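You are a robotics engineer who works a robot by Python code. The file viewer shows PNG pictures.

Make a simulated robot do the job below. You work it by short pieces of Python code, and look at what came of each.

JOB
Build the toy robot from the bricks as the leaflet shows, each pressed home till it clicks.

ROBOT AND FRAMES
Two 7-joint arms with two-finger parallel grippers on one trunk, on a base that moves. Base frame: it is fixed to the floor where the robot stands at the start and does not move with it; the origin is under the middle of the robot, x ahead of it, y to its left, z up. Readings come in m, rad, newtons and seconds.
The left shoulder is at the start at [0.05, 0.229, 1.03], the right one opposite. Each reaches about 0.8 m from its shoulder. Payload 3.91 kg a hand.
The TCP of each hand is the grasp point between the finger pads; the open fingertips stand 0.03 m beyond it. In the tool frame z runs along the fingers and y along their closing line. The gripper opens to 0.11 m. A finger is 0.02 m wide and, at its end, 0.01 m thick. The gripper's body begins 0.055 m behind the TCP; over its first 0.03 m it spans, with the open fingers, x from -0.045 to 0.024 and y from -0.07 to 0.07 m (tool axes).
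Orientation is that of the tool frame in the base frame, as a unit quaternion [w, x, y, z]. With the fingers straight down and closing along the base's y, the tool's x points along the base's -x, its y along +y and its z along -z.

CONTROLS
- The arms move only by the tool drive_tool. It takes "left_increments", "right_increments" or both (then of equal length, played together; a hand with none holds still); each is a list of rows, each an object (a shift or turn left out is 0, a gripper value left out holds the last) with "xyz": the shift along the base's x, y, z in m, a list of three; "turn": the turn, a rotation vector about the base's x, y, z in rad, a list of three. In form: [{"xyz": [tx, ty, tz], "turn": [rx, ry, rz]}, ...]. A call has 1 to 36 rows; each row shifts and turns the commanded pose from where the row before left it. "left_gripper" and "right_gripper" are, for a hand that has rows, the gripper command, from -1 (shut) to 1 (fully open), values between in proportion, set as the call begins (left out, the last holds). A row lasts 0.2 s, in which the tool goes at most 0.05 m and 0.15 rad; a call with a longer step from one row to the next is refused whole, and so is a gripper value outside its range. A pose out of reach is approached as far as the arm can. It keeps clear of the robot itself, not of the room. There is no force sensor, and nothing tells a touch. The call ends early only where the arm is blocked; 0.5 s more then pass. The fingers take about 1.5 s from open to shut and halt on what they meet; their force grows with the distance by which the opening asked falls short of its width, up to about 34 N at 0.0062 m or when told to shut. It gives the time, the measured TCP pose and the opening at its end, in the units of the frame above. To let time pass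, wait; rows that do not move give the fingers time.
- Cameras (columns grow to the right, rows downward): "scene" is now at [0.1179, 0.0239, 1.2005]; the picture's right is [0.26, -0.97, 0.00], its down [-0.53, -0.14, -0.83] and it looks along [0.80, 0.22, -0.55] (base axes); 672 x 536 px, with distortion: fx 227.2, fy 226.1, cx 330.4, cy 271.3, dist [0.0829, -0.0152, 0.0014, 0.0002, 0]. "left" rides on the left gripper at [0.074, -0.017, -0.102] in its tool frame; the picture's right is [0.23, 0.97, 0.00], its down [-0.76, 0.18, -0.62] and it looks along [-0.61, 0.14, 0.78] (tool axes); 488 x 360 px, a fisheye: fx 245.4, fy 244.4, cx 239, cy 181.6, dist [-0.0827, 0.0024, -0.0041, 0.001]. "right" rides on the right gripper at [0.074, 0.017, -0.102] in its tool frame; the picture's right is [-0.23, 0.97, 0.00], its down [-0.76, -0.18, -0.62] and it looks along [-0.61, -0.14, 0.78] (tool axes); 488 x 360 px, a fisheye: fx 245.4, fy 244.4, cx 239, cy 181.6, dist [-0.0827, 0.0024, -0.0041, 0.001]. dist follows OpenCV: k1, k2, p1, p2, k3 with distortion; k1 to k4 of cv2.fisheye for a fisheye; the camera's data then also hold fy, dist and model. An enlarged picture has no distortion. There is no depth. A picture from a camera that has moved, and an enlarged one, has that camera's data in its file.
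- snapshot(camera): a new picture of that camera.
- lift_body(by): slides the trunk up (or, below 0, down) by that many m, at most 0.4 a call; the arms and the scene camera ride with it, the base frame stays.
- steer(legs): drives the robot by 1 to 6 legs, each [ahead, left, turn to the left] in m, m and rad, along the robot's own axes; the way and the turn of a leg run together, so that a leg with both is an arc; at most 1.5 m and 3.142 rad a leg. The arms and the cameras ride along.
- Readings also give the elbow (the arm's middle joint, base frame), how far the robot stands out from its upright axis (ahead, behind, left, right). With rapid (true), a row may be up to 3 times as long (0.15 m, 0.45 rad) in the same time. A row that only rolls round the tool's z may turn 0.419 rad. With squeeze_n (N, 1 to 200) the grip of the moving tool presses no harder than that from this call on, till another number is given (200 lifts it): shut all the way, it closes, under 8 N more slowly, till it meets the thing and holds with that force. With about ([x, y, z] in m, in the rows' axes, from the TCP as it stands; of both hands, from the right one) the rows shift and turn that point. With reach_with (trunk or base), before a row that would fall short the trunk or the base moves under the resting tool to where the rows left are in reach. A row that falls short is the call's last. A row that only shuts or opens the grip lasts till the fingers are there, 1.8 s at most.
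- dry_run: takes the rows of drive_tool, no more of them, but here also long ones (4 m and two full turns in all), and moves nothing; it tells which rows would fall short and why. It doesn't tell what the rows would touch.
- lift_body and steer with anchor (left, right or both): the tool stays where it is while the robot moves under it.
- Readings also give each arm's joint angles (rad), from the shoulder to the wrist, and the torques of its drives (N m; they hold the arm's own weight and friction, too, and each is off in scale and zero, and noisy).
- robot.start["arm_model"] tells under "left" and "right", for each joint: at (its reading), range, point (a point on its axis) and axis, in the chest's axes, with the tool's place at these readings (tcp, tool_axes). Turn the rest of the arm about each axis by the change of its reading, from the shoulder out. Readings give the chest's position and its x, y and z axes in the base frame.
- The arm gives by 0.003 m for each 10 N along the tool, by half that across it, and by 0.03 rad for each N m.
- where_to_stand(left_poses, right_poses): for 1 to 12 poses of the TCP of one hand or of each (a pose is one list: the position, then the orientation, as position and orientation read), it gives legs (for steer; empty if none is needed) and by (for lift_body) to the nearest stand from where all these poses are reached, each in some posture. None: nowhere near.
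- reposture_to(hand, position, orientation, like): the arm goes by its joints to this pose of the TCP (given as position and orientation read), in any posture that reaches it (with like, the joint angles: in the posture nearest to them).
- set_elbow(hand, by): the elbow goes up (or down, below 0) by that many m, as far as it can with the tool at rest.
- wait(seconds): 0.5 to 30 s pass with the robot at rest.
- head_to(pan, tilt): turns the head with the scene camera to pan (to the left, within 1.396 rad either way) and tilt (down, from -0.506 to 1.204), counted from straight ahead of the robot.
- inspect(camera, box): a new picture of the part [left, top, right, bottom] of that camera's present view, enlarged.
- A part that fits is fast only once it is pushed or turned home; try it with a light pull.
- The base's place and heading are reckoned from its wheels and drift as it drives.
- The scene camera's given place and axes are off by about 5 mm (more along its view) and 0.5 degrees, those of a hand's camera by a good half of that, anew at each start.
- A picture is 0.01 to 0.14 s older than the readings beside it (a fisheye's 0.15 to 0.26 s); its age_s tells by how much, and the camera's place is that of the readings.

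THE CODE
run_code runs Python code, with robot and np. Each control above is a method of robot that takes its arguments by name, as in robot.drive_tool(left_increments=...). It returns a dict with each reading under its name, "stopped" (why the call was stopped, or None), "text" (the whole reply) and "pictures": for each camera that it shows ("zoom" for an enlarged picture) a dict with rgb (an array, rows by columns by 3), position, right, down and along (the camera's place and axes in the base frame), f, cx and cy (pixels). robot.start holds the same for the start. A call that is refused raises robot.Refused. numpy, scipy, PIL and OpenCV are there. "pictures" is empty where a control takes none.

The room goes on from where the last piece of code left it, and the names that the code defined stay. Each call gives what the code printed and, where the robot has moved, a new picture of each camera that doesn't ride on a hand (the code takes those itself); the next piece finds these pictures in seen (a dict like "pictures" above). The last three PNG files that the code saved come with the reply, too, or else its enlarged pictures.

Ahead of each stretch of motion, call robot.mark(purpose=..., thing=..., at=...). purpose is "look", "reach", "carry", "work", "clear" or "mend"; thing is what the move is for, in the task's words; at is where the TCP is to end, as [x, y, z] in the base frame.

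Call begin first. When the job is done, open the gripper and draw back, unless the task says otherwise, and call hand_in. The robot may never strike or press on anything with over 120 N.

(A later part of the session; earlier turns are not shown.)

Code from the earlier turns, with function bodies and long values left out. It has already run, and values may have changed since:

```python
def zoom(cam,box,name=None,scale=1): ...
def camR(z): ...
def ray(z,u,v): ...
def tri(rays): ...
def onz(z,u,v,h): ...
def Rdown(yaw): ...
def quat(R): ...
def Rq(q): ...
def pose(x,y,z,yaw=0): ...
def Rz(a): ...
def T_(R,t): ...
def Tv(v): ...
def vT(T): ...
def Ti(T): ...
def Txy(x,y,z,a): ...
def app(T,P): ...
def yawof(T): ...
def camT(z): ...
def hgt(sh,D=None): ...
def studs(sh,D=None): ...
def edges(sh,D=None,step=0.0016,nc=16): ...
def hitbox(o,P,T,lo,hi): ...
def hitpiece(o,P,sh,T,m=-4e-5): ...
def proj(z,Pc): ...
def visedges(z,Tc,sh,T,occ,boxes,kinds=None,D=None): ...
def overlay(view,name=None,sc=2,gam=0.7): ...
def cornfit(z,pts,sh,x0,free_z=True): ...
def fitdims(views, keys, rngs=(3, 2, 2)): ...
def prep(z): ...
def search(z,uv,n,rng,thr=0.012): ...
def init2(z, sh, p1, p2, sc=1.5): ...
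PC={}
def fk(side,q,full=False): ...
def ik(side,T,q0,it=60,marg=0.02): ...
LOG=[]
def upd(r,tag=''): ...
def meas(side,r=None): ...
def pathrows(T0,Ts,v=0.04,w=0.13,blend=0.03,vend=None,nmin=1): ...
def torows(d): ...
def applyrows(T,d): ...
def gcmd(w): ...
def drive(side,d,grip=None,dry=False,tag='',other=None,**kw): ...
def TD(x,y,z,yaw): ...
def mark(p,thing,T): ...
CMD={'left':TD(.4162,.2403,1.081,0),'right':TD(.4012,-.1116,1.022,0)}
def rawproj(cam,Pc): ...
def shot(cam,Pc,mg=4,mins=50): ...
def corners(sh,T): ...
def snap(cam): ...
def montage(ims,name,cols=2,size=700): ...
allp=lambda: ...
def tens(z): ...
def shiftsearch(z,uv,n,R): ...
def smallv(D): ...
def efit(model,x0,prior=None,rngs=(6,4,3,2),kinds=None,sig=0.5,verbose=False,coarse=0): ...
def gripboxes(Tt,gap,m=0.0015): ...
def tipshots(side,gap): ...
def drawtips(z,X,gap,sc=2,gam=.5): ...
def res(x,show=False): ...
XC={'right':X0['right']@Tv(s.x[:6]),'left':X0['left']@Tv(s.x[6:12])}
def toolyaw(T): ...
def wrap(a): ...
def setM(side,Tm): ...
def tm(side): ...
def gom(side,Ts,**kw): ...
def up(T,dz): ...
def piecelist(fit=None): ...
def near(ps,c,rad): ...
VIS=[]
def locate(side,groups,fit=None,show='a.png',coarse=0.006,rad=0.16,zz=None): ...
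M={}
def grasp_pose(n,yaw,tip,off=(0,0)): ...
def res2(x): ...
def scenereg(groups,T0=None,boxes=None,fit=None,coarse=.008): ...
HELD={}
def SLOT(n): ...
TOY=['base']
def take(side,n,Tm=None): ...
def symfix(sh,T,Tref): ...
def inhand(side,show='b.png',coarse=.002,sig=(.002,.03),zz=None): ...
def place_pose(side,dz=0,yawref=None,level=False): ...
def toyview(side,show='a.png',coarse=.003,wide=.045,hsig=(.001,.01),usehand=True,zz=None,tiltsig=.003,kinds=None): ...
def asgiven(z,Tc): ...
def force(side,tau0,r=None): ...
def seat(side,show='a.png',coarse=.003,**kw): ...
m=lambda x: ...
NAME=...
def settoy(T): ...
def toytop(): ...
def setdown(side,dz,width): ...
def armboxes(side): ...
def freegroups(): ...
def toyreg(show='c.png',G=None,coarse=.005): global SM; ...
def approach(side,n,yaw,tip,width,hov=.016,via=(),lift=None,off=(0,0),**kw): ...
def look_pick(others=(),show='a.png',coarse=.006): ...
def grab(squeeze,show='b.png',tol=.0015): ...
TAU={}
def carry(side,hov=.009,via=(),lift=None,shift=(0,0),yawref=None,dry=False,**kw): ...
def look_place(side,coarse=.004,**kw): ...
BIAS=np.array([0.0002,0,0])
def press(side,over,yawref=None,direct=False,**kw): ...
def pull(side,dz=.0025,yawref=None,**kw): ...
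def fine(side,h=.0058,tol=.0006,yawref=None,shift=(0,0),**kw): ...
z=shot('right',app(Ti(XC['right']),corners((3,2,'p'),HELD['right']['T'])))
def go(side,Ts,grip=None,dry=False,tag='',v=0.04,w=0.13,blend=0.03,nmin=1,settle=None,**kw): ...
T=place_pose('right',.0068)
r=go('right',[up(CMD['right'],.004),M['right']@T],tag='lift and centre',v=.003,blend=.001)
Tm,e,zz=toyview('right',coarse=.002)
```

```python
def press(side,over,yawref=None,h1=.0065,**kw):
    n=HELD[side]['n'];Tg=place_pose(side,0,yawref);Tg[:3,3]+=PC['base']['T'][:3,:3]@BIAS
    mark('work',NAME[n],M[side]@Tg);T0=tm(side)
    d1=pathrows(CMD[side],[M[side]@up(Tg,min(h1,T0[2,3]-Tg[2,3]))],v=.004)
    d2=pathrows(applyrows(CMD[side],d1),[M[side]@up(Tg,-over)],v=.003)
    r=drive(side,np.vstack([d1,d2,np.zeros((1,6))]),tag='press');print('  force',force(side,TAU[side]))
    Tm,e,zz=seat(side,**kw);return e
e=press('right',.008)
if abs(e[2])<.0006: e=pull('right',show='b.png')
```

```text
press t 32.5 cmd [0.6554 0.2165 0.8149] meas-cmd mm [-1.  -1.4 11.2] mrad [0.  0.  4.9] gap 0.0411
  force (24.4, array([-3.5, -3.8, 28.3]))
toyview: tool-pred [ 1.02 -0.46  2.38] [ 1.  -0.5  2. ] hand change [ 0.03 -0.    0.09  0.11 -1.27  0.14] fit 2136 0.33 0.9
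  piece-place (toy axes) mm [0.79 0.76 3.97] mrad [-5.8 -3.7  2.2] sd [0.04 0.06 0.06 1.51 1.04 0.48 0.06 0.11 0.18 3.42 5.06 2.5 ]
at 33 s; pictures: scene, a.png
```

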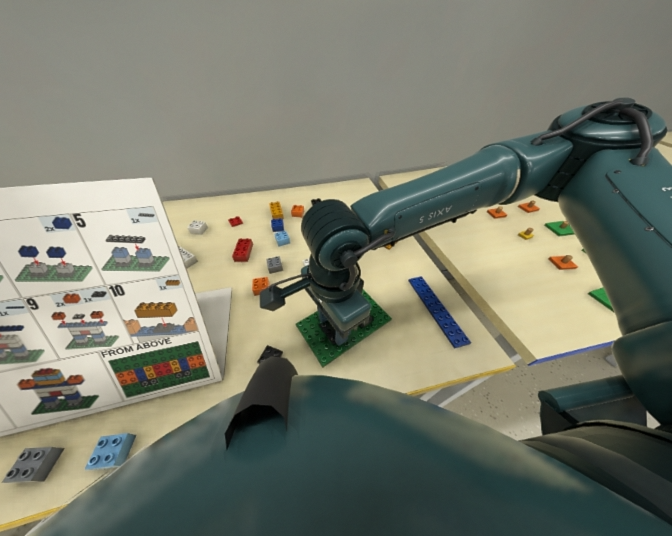

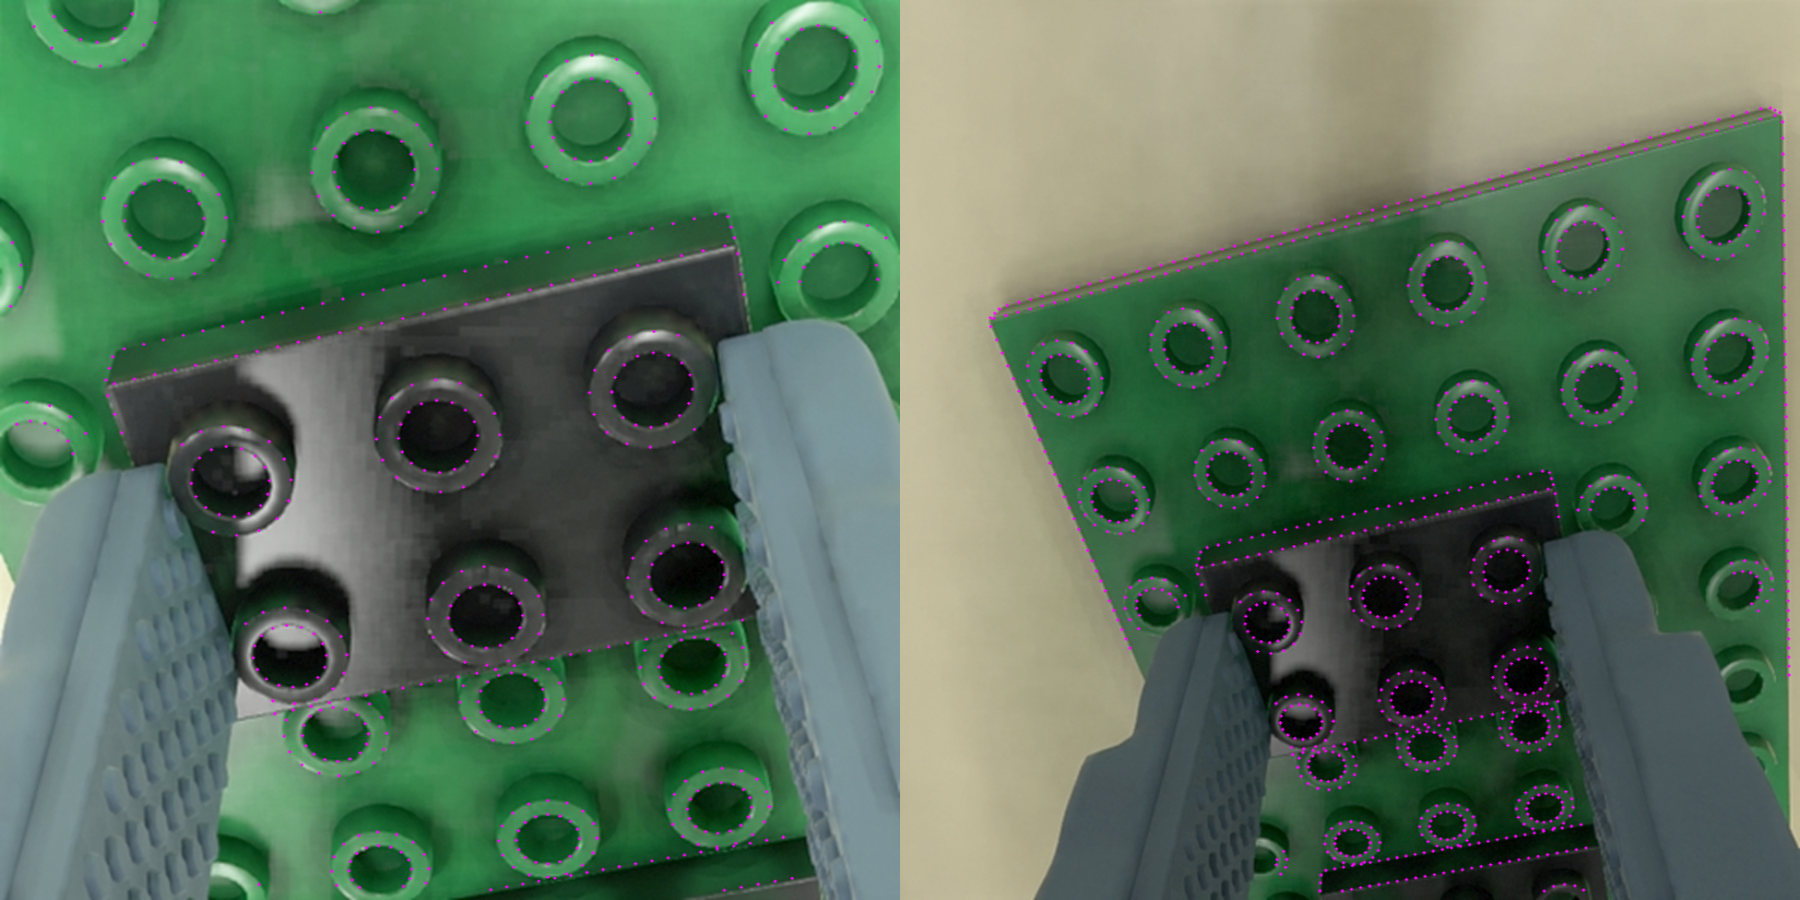

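```python
Bm=PC['base']['T'][:3,:3]
T=CMD['right'].copy();T[:3,3]+=M['right'][:3,:3]@Bm@np.array([-.0005,-.00076,0]);T[2,3]=(M['right']@place_pose('right',.0055))[2,3]
mark('mend','black 2x3 plate',T)
T1=CMD['right'].copy();T1[2,3]=T[2,3]+.0025
d1=pathrows(CMD['right'],[T1],v=.006);d2=pathrows(T1,[T],v=.002)
r=drive('right',np.vstack([d1,d2,np.zeros((2,6))]),tag='lift, recentre');print(force('right',TAU['right']))
Tm,e,zz=toyview('right',coarse=.002);setM('right',Tm)
```

```text
lift, recentre t 34.2 cmd [0.6545 0.2167 0.8283] meas-cmd mm [-0.2 -2.   0.4] mrad [ 1.7 -1.1  4.9] gap 0.0411
(-0.3, array([ 0.1, -0. , -0.3]))
toyview: tool-pred [1.81 0.26 0.54] [ 1.1 -1.   1.8] hand change [ 0.04  0.05 -0.12 -1.11 -1.23 -0.95] fit 2127 0.32 0.9
  piece-place (toy axes) mm [0.19 0.98 5.92] mrad [-6.5 -2.7  1. ] sd [0.04 0.07 0.06 1.49 1.03 0.48 0.06 0.11 0.18 3.48 5.   2.46]
at 34 s; pictures: scene, a.png
```

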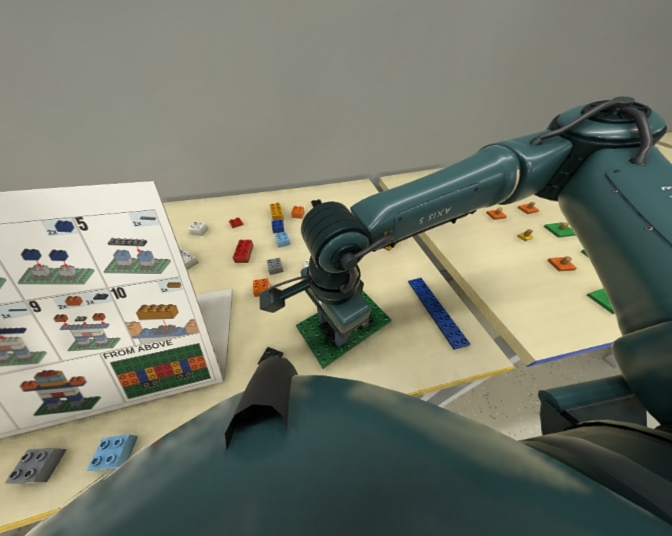

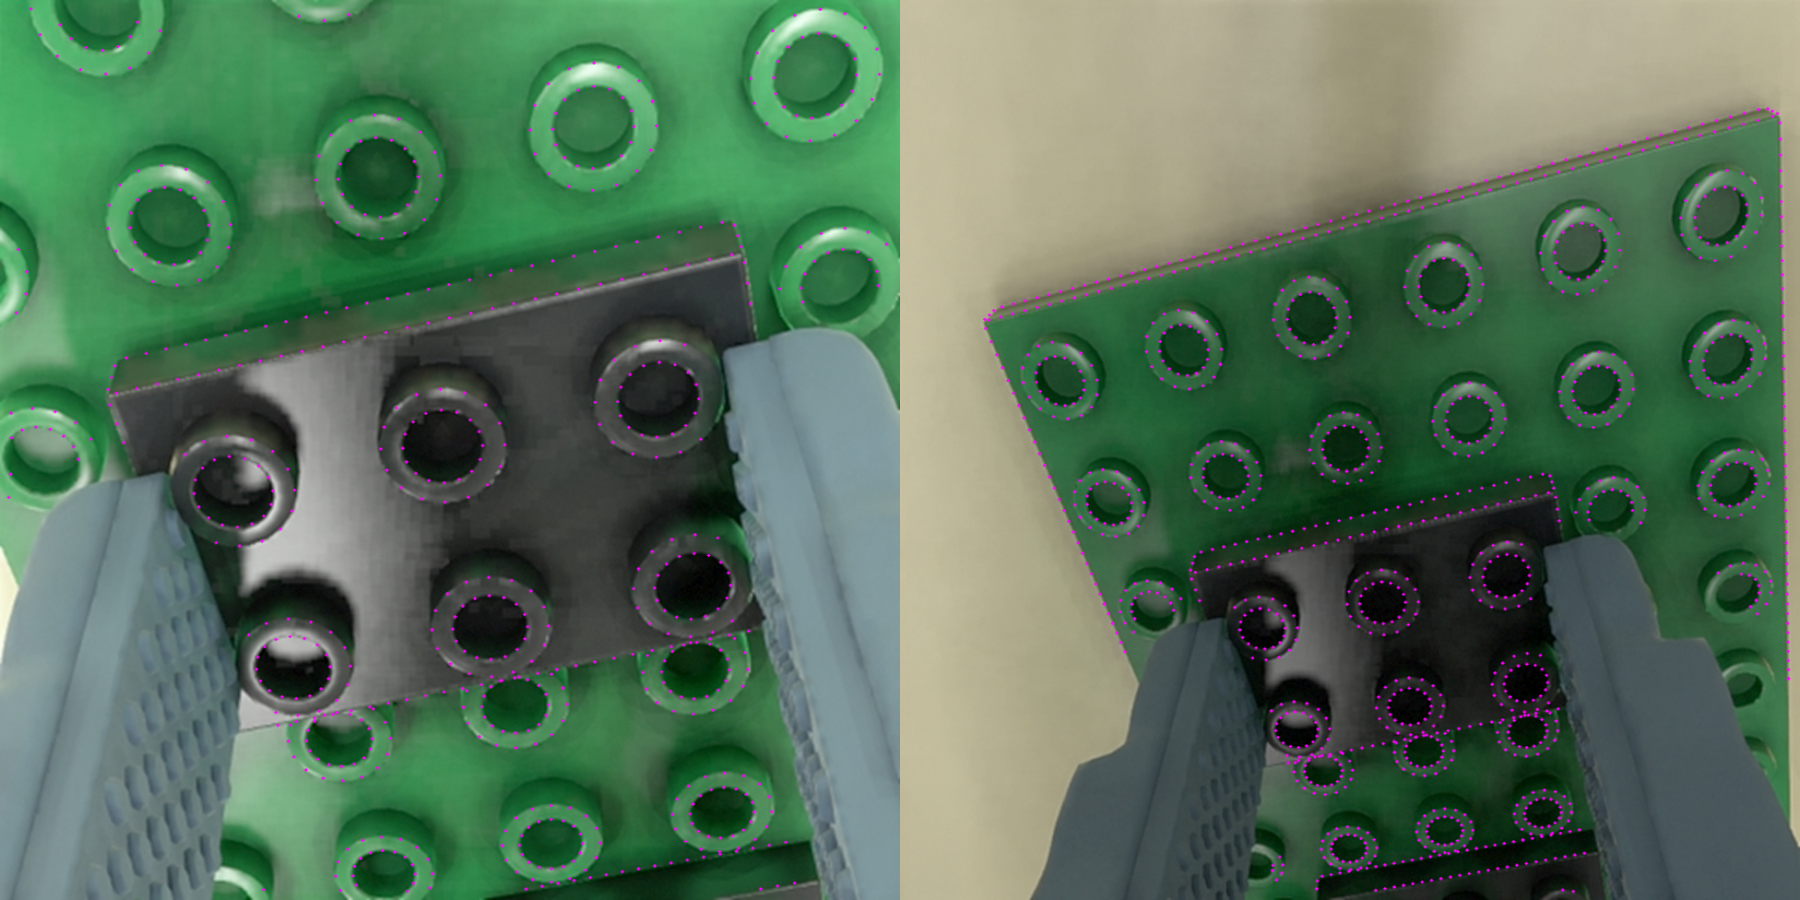

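```python
toyreg(show=None)
Tk=M['right'].copy()
T2,_=locate('right',[['k22'],['or2','white1']],fit=['k22','or2','white1','grey1'],show='b.png',coarse=.004,rad=.25);M['right']=Tk
print(T2[:3,3]-Tm[:3,3])
for l in LOG[-9:]: print(l[0],l[2]['right'][:3,3],l[1]['right_joint angles'],l[1]['chest position'],l[1]['robot x, y, heading'],l[1]['trunk travel left (down, up)'],l[1]['chest axes'][2])
```

```text
scenereg [ 0.15 -0.06  0.04] [0.3 0.2 0. ] 2328 0.24 0.97
toy moved [ 0.04  0.14 -0.02] 470 0.9
locate: map-pred mm [0.25 0.09 0.51] mrad [-0.9 -1.3 -0.8] sd [0.08 0.08 0.26 1.34 1.18 0.35] 1044 0.29 0.92 tips above table 19.8
[0.0002 0.0001 0.0005]
trim [0.9462 0.2122 0.8125] [1.569, 0.154, -1.665, 0.915, -1.515, 1.492, -1.499] [0.3559, 0.2753, 1.0298] [0.3545, 0.2739, 0.006] [-0.249, 0.254] [-0.0007, 0.0001, 1.0]
close [0.9462 0.2122 0.8125] [1.569, 0.155, -1.665, 0.918, -1.515, 1.492, -1.496] [0.3559, 0.2752, 1.0297] [0.3545, 0.2739, 0.006] [-0.249, 0.254] [-0.0008, 0.0, 1.0]
carry k23a [0.6486 0.2154 0.8276] [1.686, 0.489, -1.714, 2.271, -1.55, 1.438, -0.199] [0.3559, 0.2743, 1.0261] [0.3545, 0.2739, 0.006] [-0.249, 0.254] [0.0, 0.0, 1.0]
centre [0.6501 0.2167 0.8223] [1.686, 0.489, -1.714, 2.267, -1.552, 1.436, -0.201] [0.3573, 0.2738, 1.0252] [0.3544, 0.2739, 0.006] [-0.249, 0.254] [-0.0009, 0.0, 1.0]
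centre [0.6519 0.2168 0.824 ] [1.686, 0.485, -1.712, 2.258, -1.55, 1.438, -0.208] [0.3575, 0.2738, 1.0248] [0.3545, 0.2739, 0.006] [-0.249, 0.254] [-0.0006, 0.0, 1.0]
centre [0.6538 0.2169 0.8257] [1.684, 0.489, -1.712, 2.255, -1.55, 1.438, -0.213] [0.3565, 0.2737, 1.0267] [0.3545, 0.2739, 0.006] [-0.249, 0.254] [-0.0002, 0.0, 1.0]
lift and centre [0.6556 0.217  0.8302] [1.689, 0.489, -1.705, 2.248, -1.539, 1.443, -0.222] [0.3566, 0.2737, 1.0268] [0.3545, 0.2739, 0.006] [-0.249, 0.254] [0.0, -0.0001, 1.0]
press [0.6554 0.2165 0.8149] [1.679, 0.489, -1.71, 2.243, -1.55, 1.442, -0.225] [0.3552, 0.2751, 1.0266] [0.3544, 0.2739, 0.006] [-0.249, 0.254] [-0.0017, 0.0, 1.0]
lift, recentre [0.6545 0.2167 0.8283] [1.684, 0.485, -1.721, 2.246, -1.555, 1.431, -0.218] [0.3565, 0.2744, 1.0304] [0.3545, 0.2739, 0.006] [-0.249, 0.254] [0.0, 0.0, 1.0]
at 34 s; pictures: b.png
```

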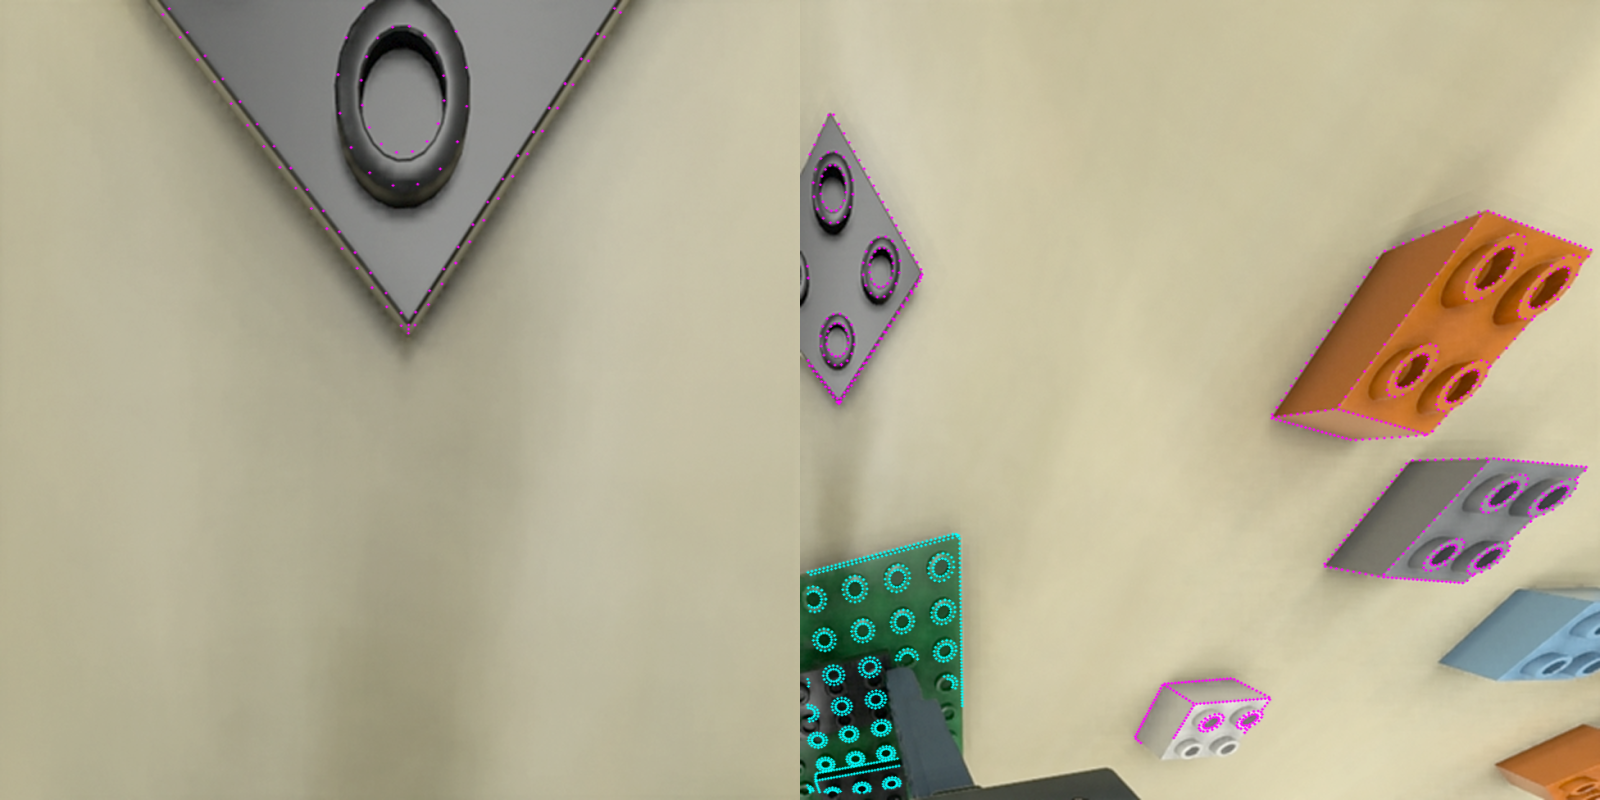

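```python
BIAS=np.array([0.00025,0,0])
T=place_pose('right',.0051);T[:3,3]+=PC['base']['T'][:3,:3]@BIAS
r=gom('right',T,tag='trim',settle=2);print(r['right_joint angles'],r['chest position'])
Tm,e,zz=toyview('right',coarse=0,show=None);setM('right',Tm)
```

```text
trim t 34.9 cmd [0.6538 0.2163 0.8275] meas-cmd mm [ 0.1 -1.3 -0.1] mrad [ 1.7 -1.1  5.9] gap 0.0411
[1.682, 0.487, -1.723, 2.251, -1.559, 1.429, -0.215] [0.3565, 0.2744, 1.0304]
toyview: tool-pred [-0.54 -0.42 -0.18] [ 1.4 -1.   1. ] hand change [-0.05 -0.01  0.1   1.23  0.65  0.73] fit 2067 0.32 0.9
  piece-place (toy axes) mm [ 0.38 -0.55  5.02] mrad [-5.8 -3.6  1.8] sd [0.04 0.07 0.06 1.59 1.06 0.49 0.06 0.11 0.17 3.42 5.05 2.49]
at 35 s; pictures: scene, 204_zoom.png, 205_zoom.png
```

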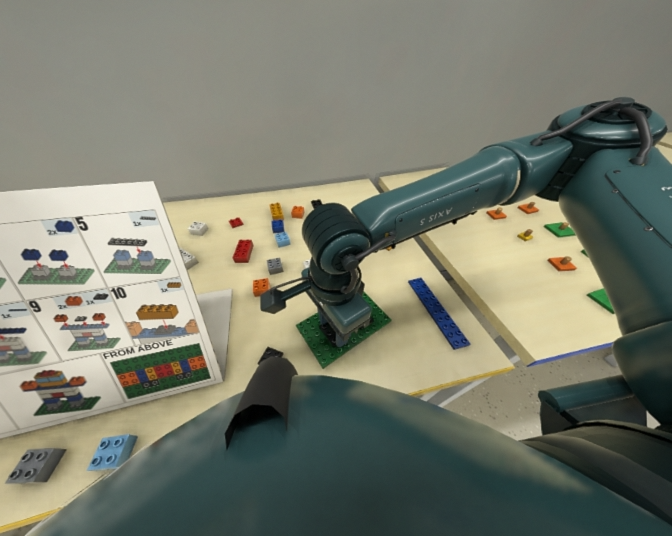

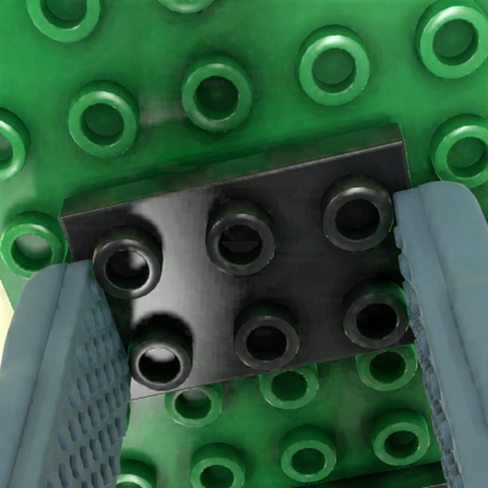

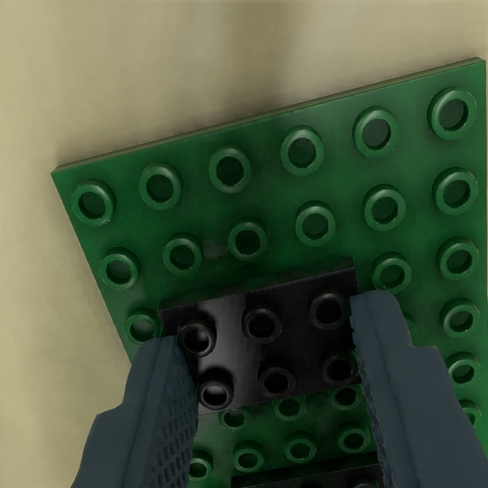

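```python
r=robot.wait(seconds=1.0);upd(r,'wait');print(r['time_s'],r['right_position'],r['right_joint angles'])
Tm,e,zz=toyview('right',coarse=0,show=None);setM('right',Tm)
print(np.round((Tm[:3,3]-CMD['right'][:3,3])*1e3,2))
```

```text
35.9 [0.6539, 0.215, 0.8274] [1.682, 0.487, -1.723, 2.251, -1.559, 1.429, -0.215]
toyview: tool-pred [ 0.1   0.02 -0.04] [ 1.1 -0.7 -0. ] hand change [ 0.02 -0.02  0.01 -0.39 -0.58 -0.84] fit 2090 0.32 0.9
  piece-place (toy axes) mm [ 0.39 -0.49  4.99] mrad [-6.7 -3.5  0.9] sd [0.04 0.07 0.06 1.58 1.05 0.49 0.06 0.11 0.18 3.42 5.   2.47]
[ 2.44  1.48 -3.73]
at 36 s; pictures: scene, 208_zoom.png, 209_zoom.png
```

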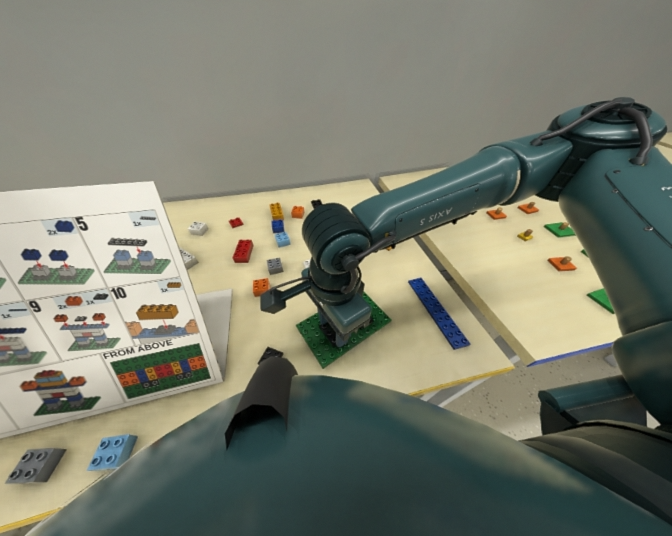

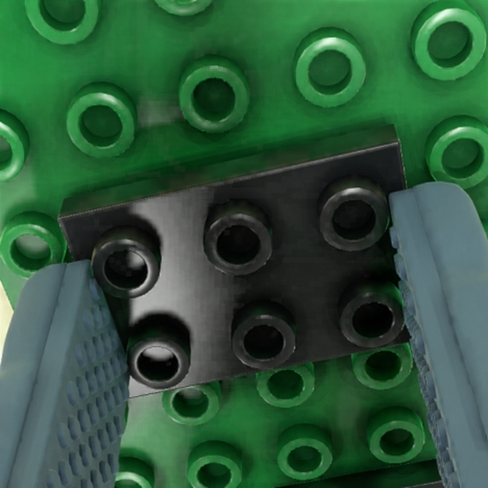

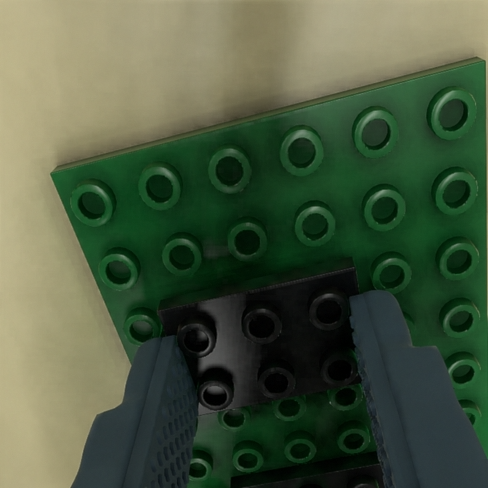

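```python
T=place_pose('right',.0049);T[:3,3]+=PC['base']['T'][:3,:3]@BIAS
r=gom('right',T,tag='trim',settle=3)
Tm,e,zz=toyview('right',coarse=0,show=None);setM('right',Tm)
print(np.round((Tm[:3,3]-CMD['right'][:3,3])*1e3,2))
if np.linalg.norm(e[:2]-BIAS[:2])<.0003:
    e=press('right',.008)
    if abs(e[2])<.0006: e=pull('right',show='b.png')
```

```text
trim t 36.8 cmd [0.6543 0.2166 0.8274] meas-cmd mm [-0.4 -1.6 -0. ] mrad [ 0.6 -2.8 -2.2] gap 0.0411
toyview: tool-pred [-0.45 -0.32  0.17] [ 0.9 -0.7 -7.6] hand change [ 0.02  0.04 -0.12 -0.63  0.26  0.33] fit 2079 0.32 0.89
  piece-place (toy axes) mm [ 0.38 -0.53  4.95] mrad [-6.6 -2.9 -7.3] sd [0.04 0.06 0.06 1.56 1.06 0.49 0.06 0.11 0.17 3.42 4.98 2.48]
[ 1.98  1.17 -3.56]
at 37 s; pictures: scene, 212_zoom.png, 213_zoom.png
```

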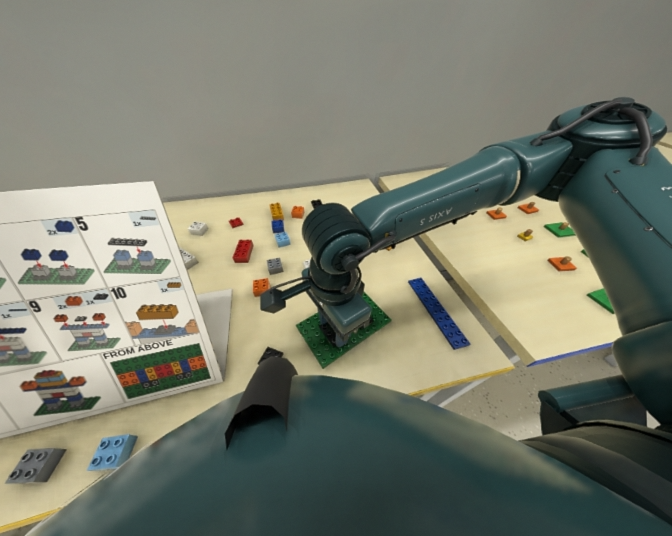

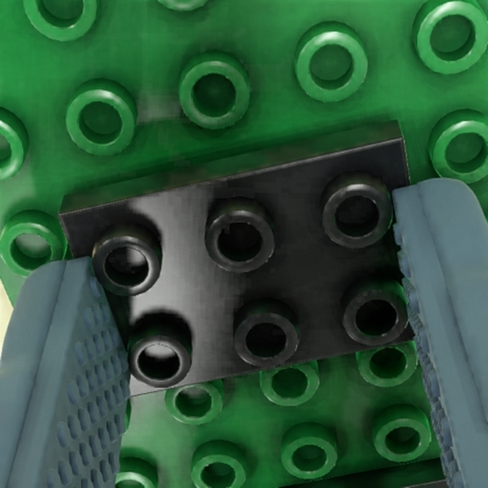

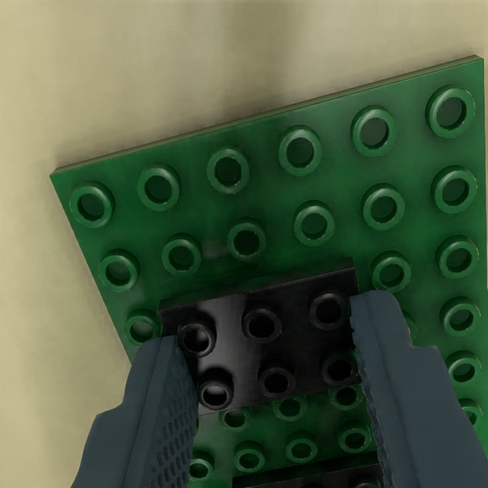

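```python
Bm=PC['base']['T'][:3,:3]
s_=M['right'][:3,:3]@Bm@np.array([.0018,.0018,-.0012])
d=np.array([np.r_[-s_,0,0,.003],np.r_[s_/2,0,0,0],np.r_[s_/2,0,0,0]]+[np.zeros(6)]*3)
r=drive('right',d,tag='slant');print(r['right_joint angles'])
Tm,e,zz=toyview('right',coarse=0,show=None);setM('right',Tm)
print(np.round((Tm[:3,3]-CMD['right'][:3,3])*1e3,2))
```

```text
slant t 38.1 cmd [0.6543 0.2166 0.8274] meas-cmd mm [-0.6 -1.5 -0.4] mrad [ 2.2 -3.9  3.7] gap 0.0411
[1.681, 0.483, -1.723, 2.25, -1.559, 1.431, -0.213]
toyview: tool-pred [ 0.04  0.7  -0.28] [ 1.2 -0.3  5.3] hand change [-0.04 -0.04  0.15  0.48  0.35  0.14] fit 2072 0.32 0.89
  piece-place (toy axes) mm [-0.3  -0.19  4.82] mrad [-6.5 -3.   1.1] sd [0.04 0.07 0.06 1.61 1.07 0.5  0.06 0.11 0.17 3.38 5.03 2.49]
[ 2.02  1.87 -3.83]
at 38 s; pictures: scene, 216_zoom.png, 217_zoom.png
```

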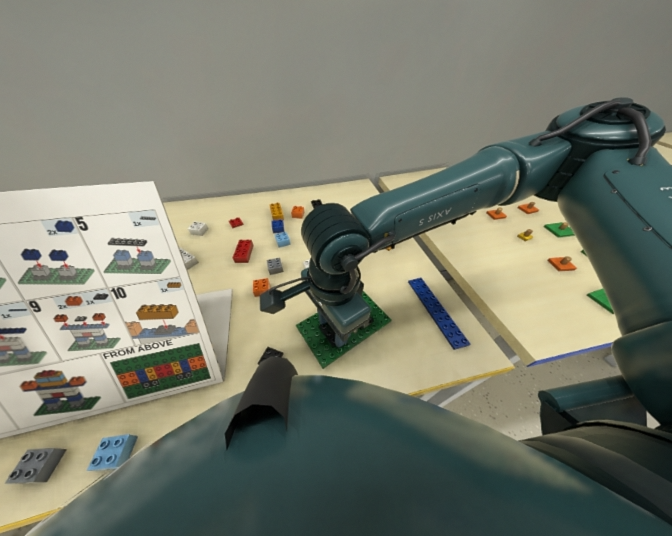

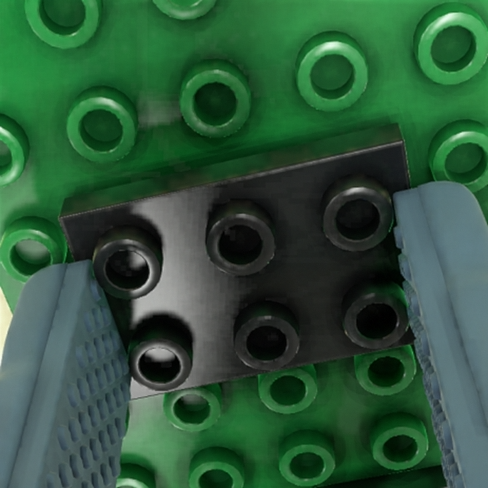

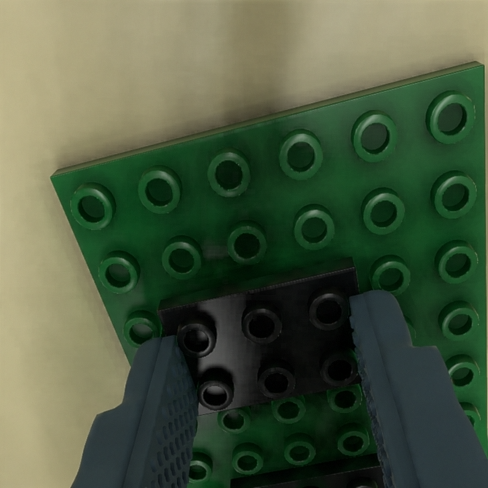

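```python
BIAS=np.array([0.00015,0,0])
e=press('right',.008,h1=.0046)
if abs(e[2])<.0006: e=pull('right',show='b.png')
```

```text
press t 39.8 cmd [0.6546 0.2163 0.8146] meas-cmd mm [-0.8 -1.1  6.6] mrad [ 1.1 -5.5  3.2] gap 0.0411
  force (17.1, array([-2.1, -2.9, 19.9]))
toyview: tool-pred [ 0.01 -0.41 -1.62] [ 1.  -2.1 -0.7] hand change [-0.01 -0.05  0.09 -6.97  1.48  0.26] fit 2043 0.31 0.91
  piece-place (toy axes) mm [ 0.33 -0.05 -0.02] mrad [-3.4  3.1 -0.4] sd [0.03 0.06 0.06 1.58 1.06 0.5  0.06 0.11 0.18 3.29 4.94 2.51]
pull t 40.9 cmd [0.6546 0.2163 0.825 ] meas-cmd mm [-0.2 -1.7  1.2] mrad [ 3.3 -2.2  4.9] gap 0.0411
  force (-1.8, array([ 0.2,  0.4, -2.2]))
toyview: tool-pred [ 0.02 -0.37 -1.58] [ 1.  -1.5 -0.3] hand change [-0.01 -0.04  0.07  0.33  0.82  0.33] fit 2067 0.31 0.91
  piece-place (toy axes) mm [ 0.29 -0.05 -0.01] mrad [-3.1  3.  -0. ] sd [0.03 0.06 0.06 1.57 1.06 0.5  0.06 0.1  0.17 3.23 4.88 2.45]
at 41 s; pictures: scene, a.png, b.png
```

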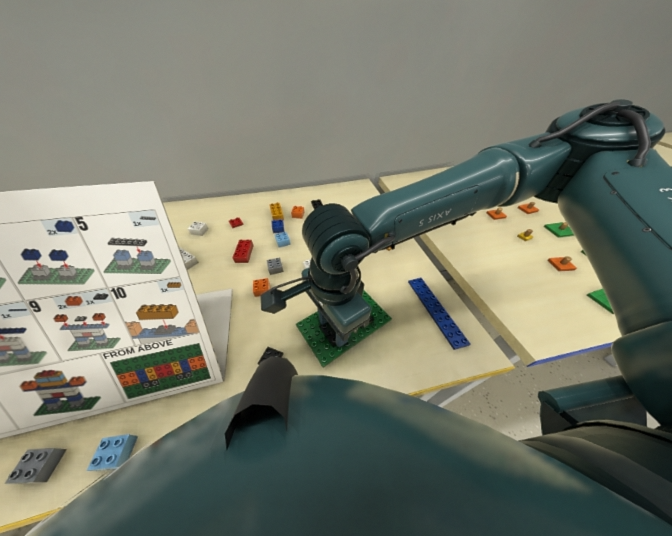

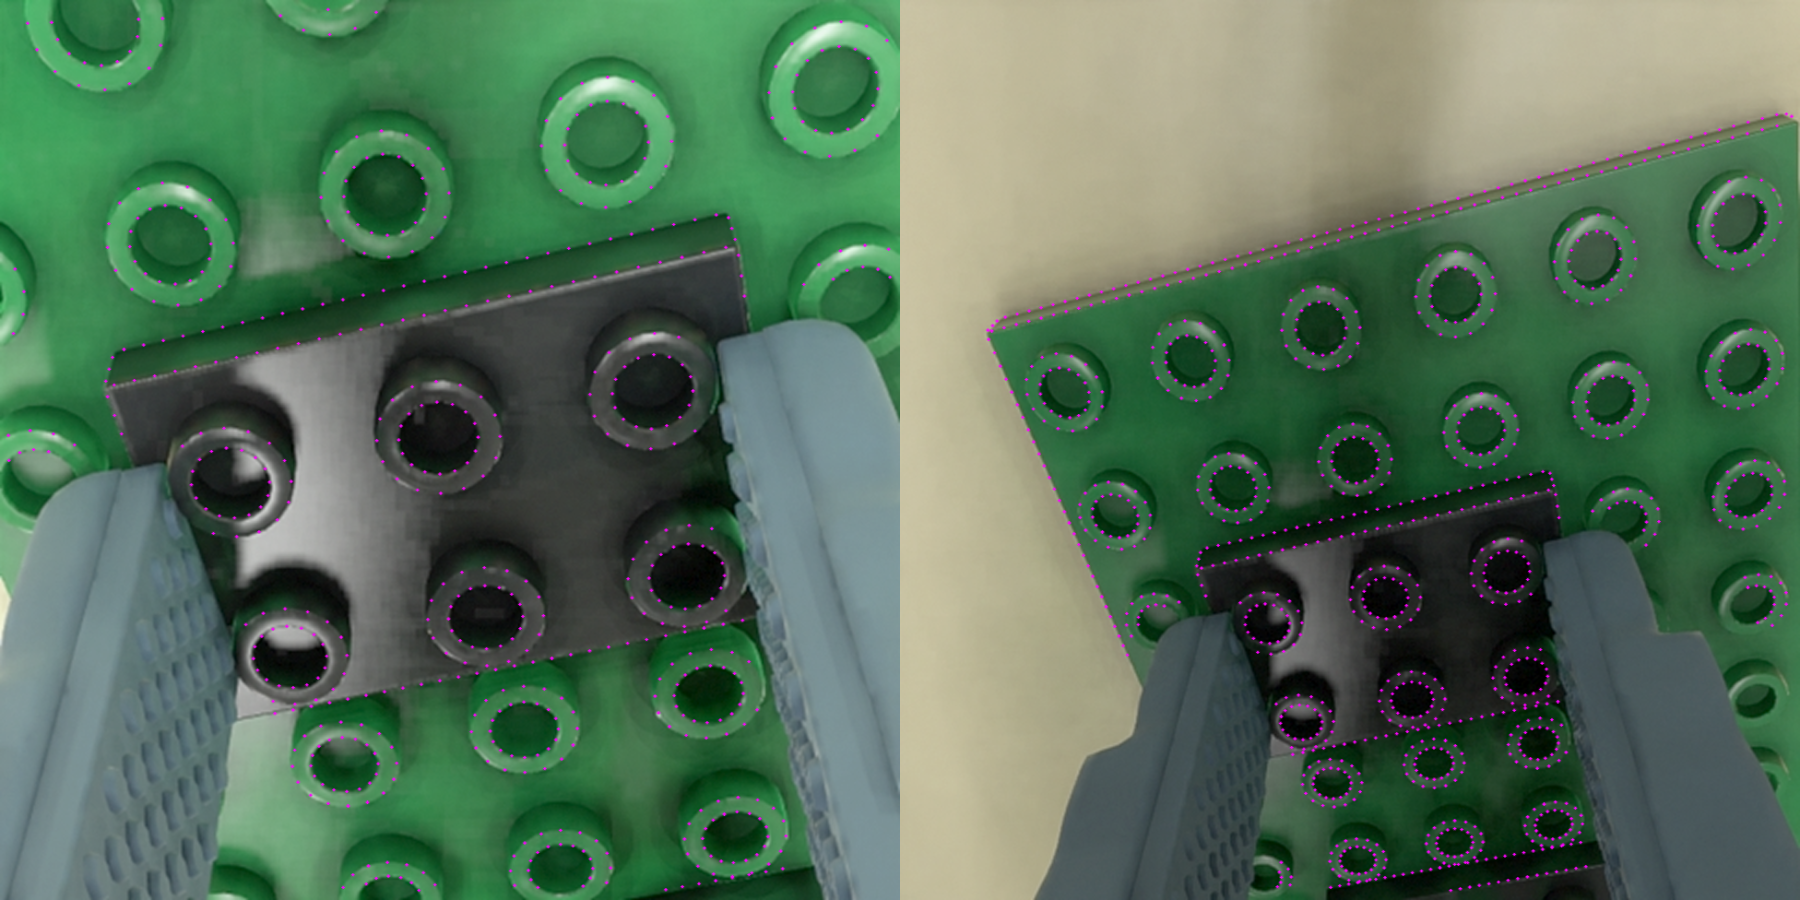

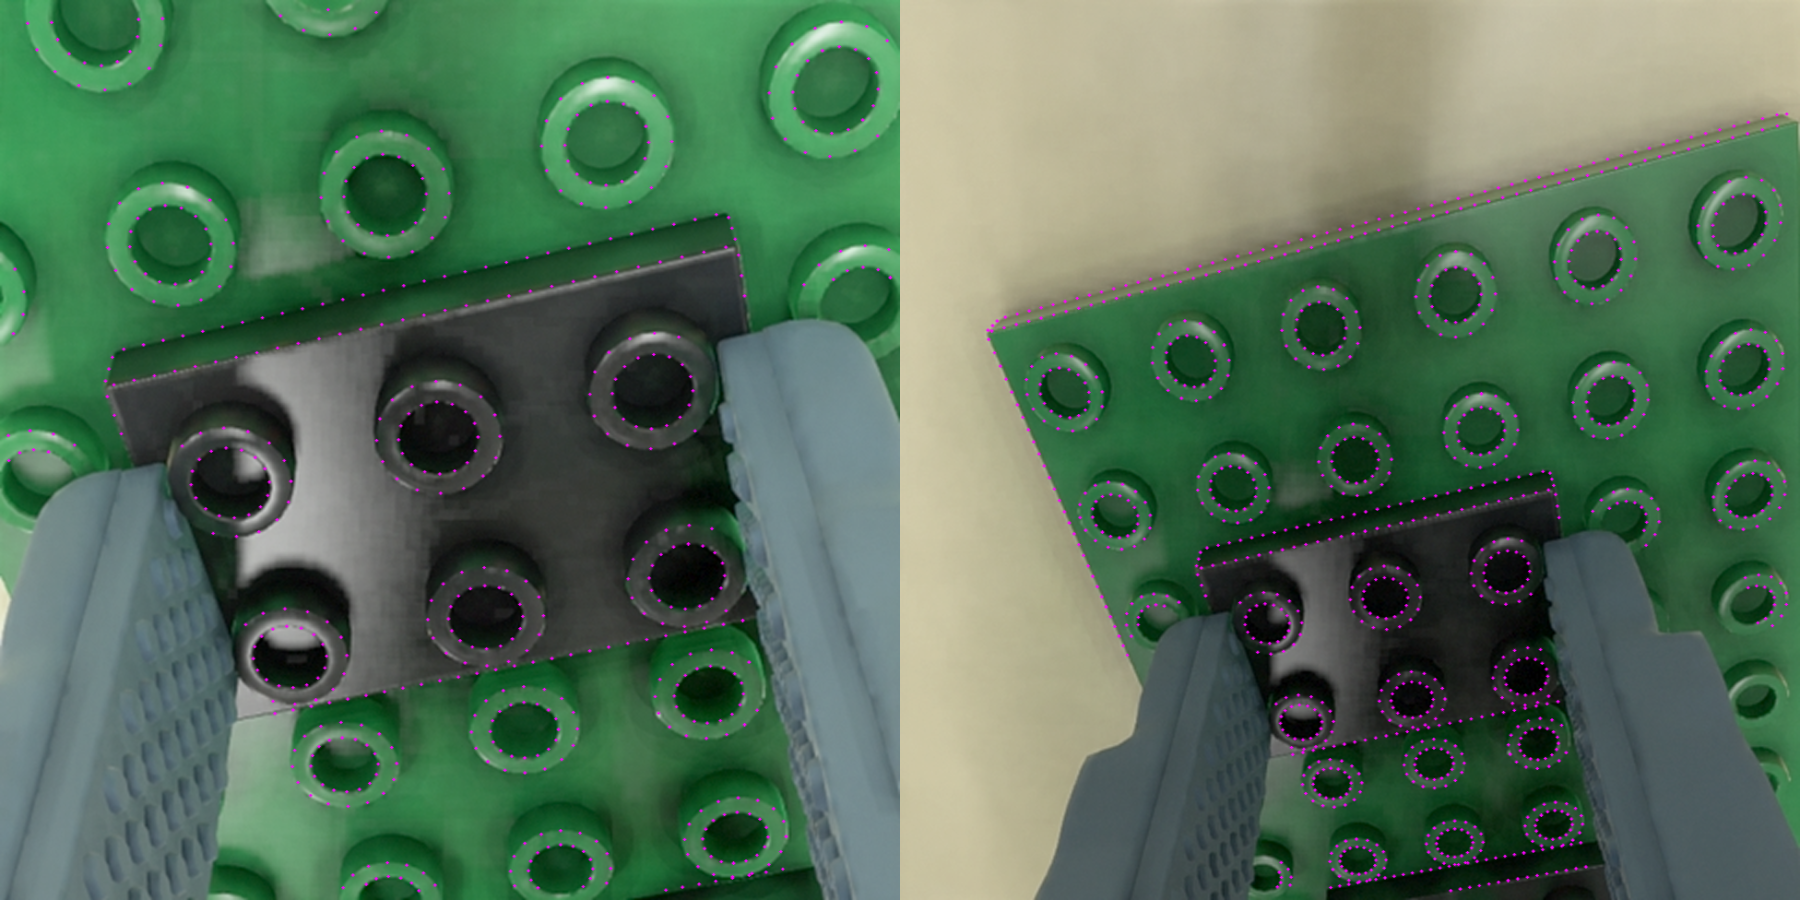

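```python
def go(side,Ts,grip=None,dry=False,tag='',v=0.04,w=0.13,blend=0.03,nmin=1,settle=None,**kw):
    if not isinstance(Ts,list): Ts=[Ts]
    d=pathrows(CMD[side],Ts,v,w,blend,nmin=nmin)
    if settle is None: settle=2
    return drive(side,np.vstack([d,np.zeros((settle,6))]),grip,dry,tag,**kw)
def setdown(side,dz,width):
    n=HELD[side]['n']
    if dz>0: go(side,up(CMD[side],-dz),tag='set down',v=.004,settle=0)
    mark('clear',NAME[n],up(CMD[side],.03))
    drive(side,np.zeros((1,6)),grip=gcmd(width),tag='open')
    PC[n]['held']=False;TOY.append(n);settoy(PC['base']['T']);del HELD[side]
def nearyaw(n,want,k=4,across=True):
    y=yawof(PC[n]['T']);c=[y+2*np.pi*i/k for i in range(k)]
    return want+min((wrap(a-want) for a in c),key=abs)
def ty(): return yawof(PC['base']['T'])
setdown('right',.0026,.047)
approach('right','grey1',nearyaw('grey1',ty()),.0085,.042)
look_pick(['or2']);toyreg();
```

```text
set down t 41.4 cmd [0.6546 0.2163 0.8224] meas-cmd mm [ 0.7 -3.2  0.9] mrad [ 3.3 -2.2  4.9] gap 0.0411
open t 42.2 cmd [0.6546 0.2163 0.8224] meas-cmd mm [ 0.6 -3.2  1. ] mrad [ 3.3 -2.2  4.9] gap 0.0469
dry 10 every row is in reach
hover grey1 t 44.3 cmd [0.8474 0.3136 0.8445] meas-cmd mm [-1.1 -1.1  1.5] mrad [ 1.5 -1.3  2.6] gap 0.0417
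locate: map-pred mm [ 0.99 -0.91  2.33] mrad [-0.2  2.1  0.5] sd [0.1  0.09 0.1  1.73 1.69 0.85] 971 0.36 0.86 tips above table 37.5
scenereg [ 0.05 -0.08  0.24] [ 0.2  0.5 -0.3] 3562 0.29 0.96
toy moved [1.45 0.2  0.95] 3209 0.91
at 44 s; pictures: scene, a.png, c.png
```

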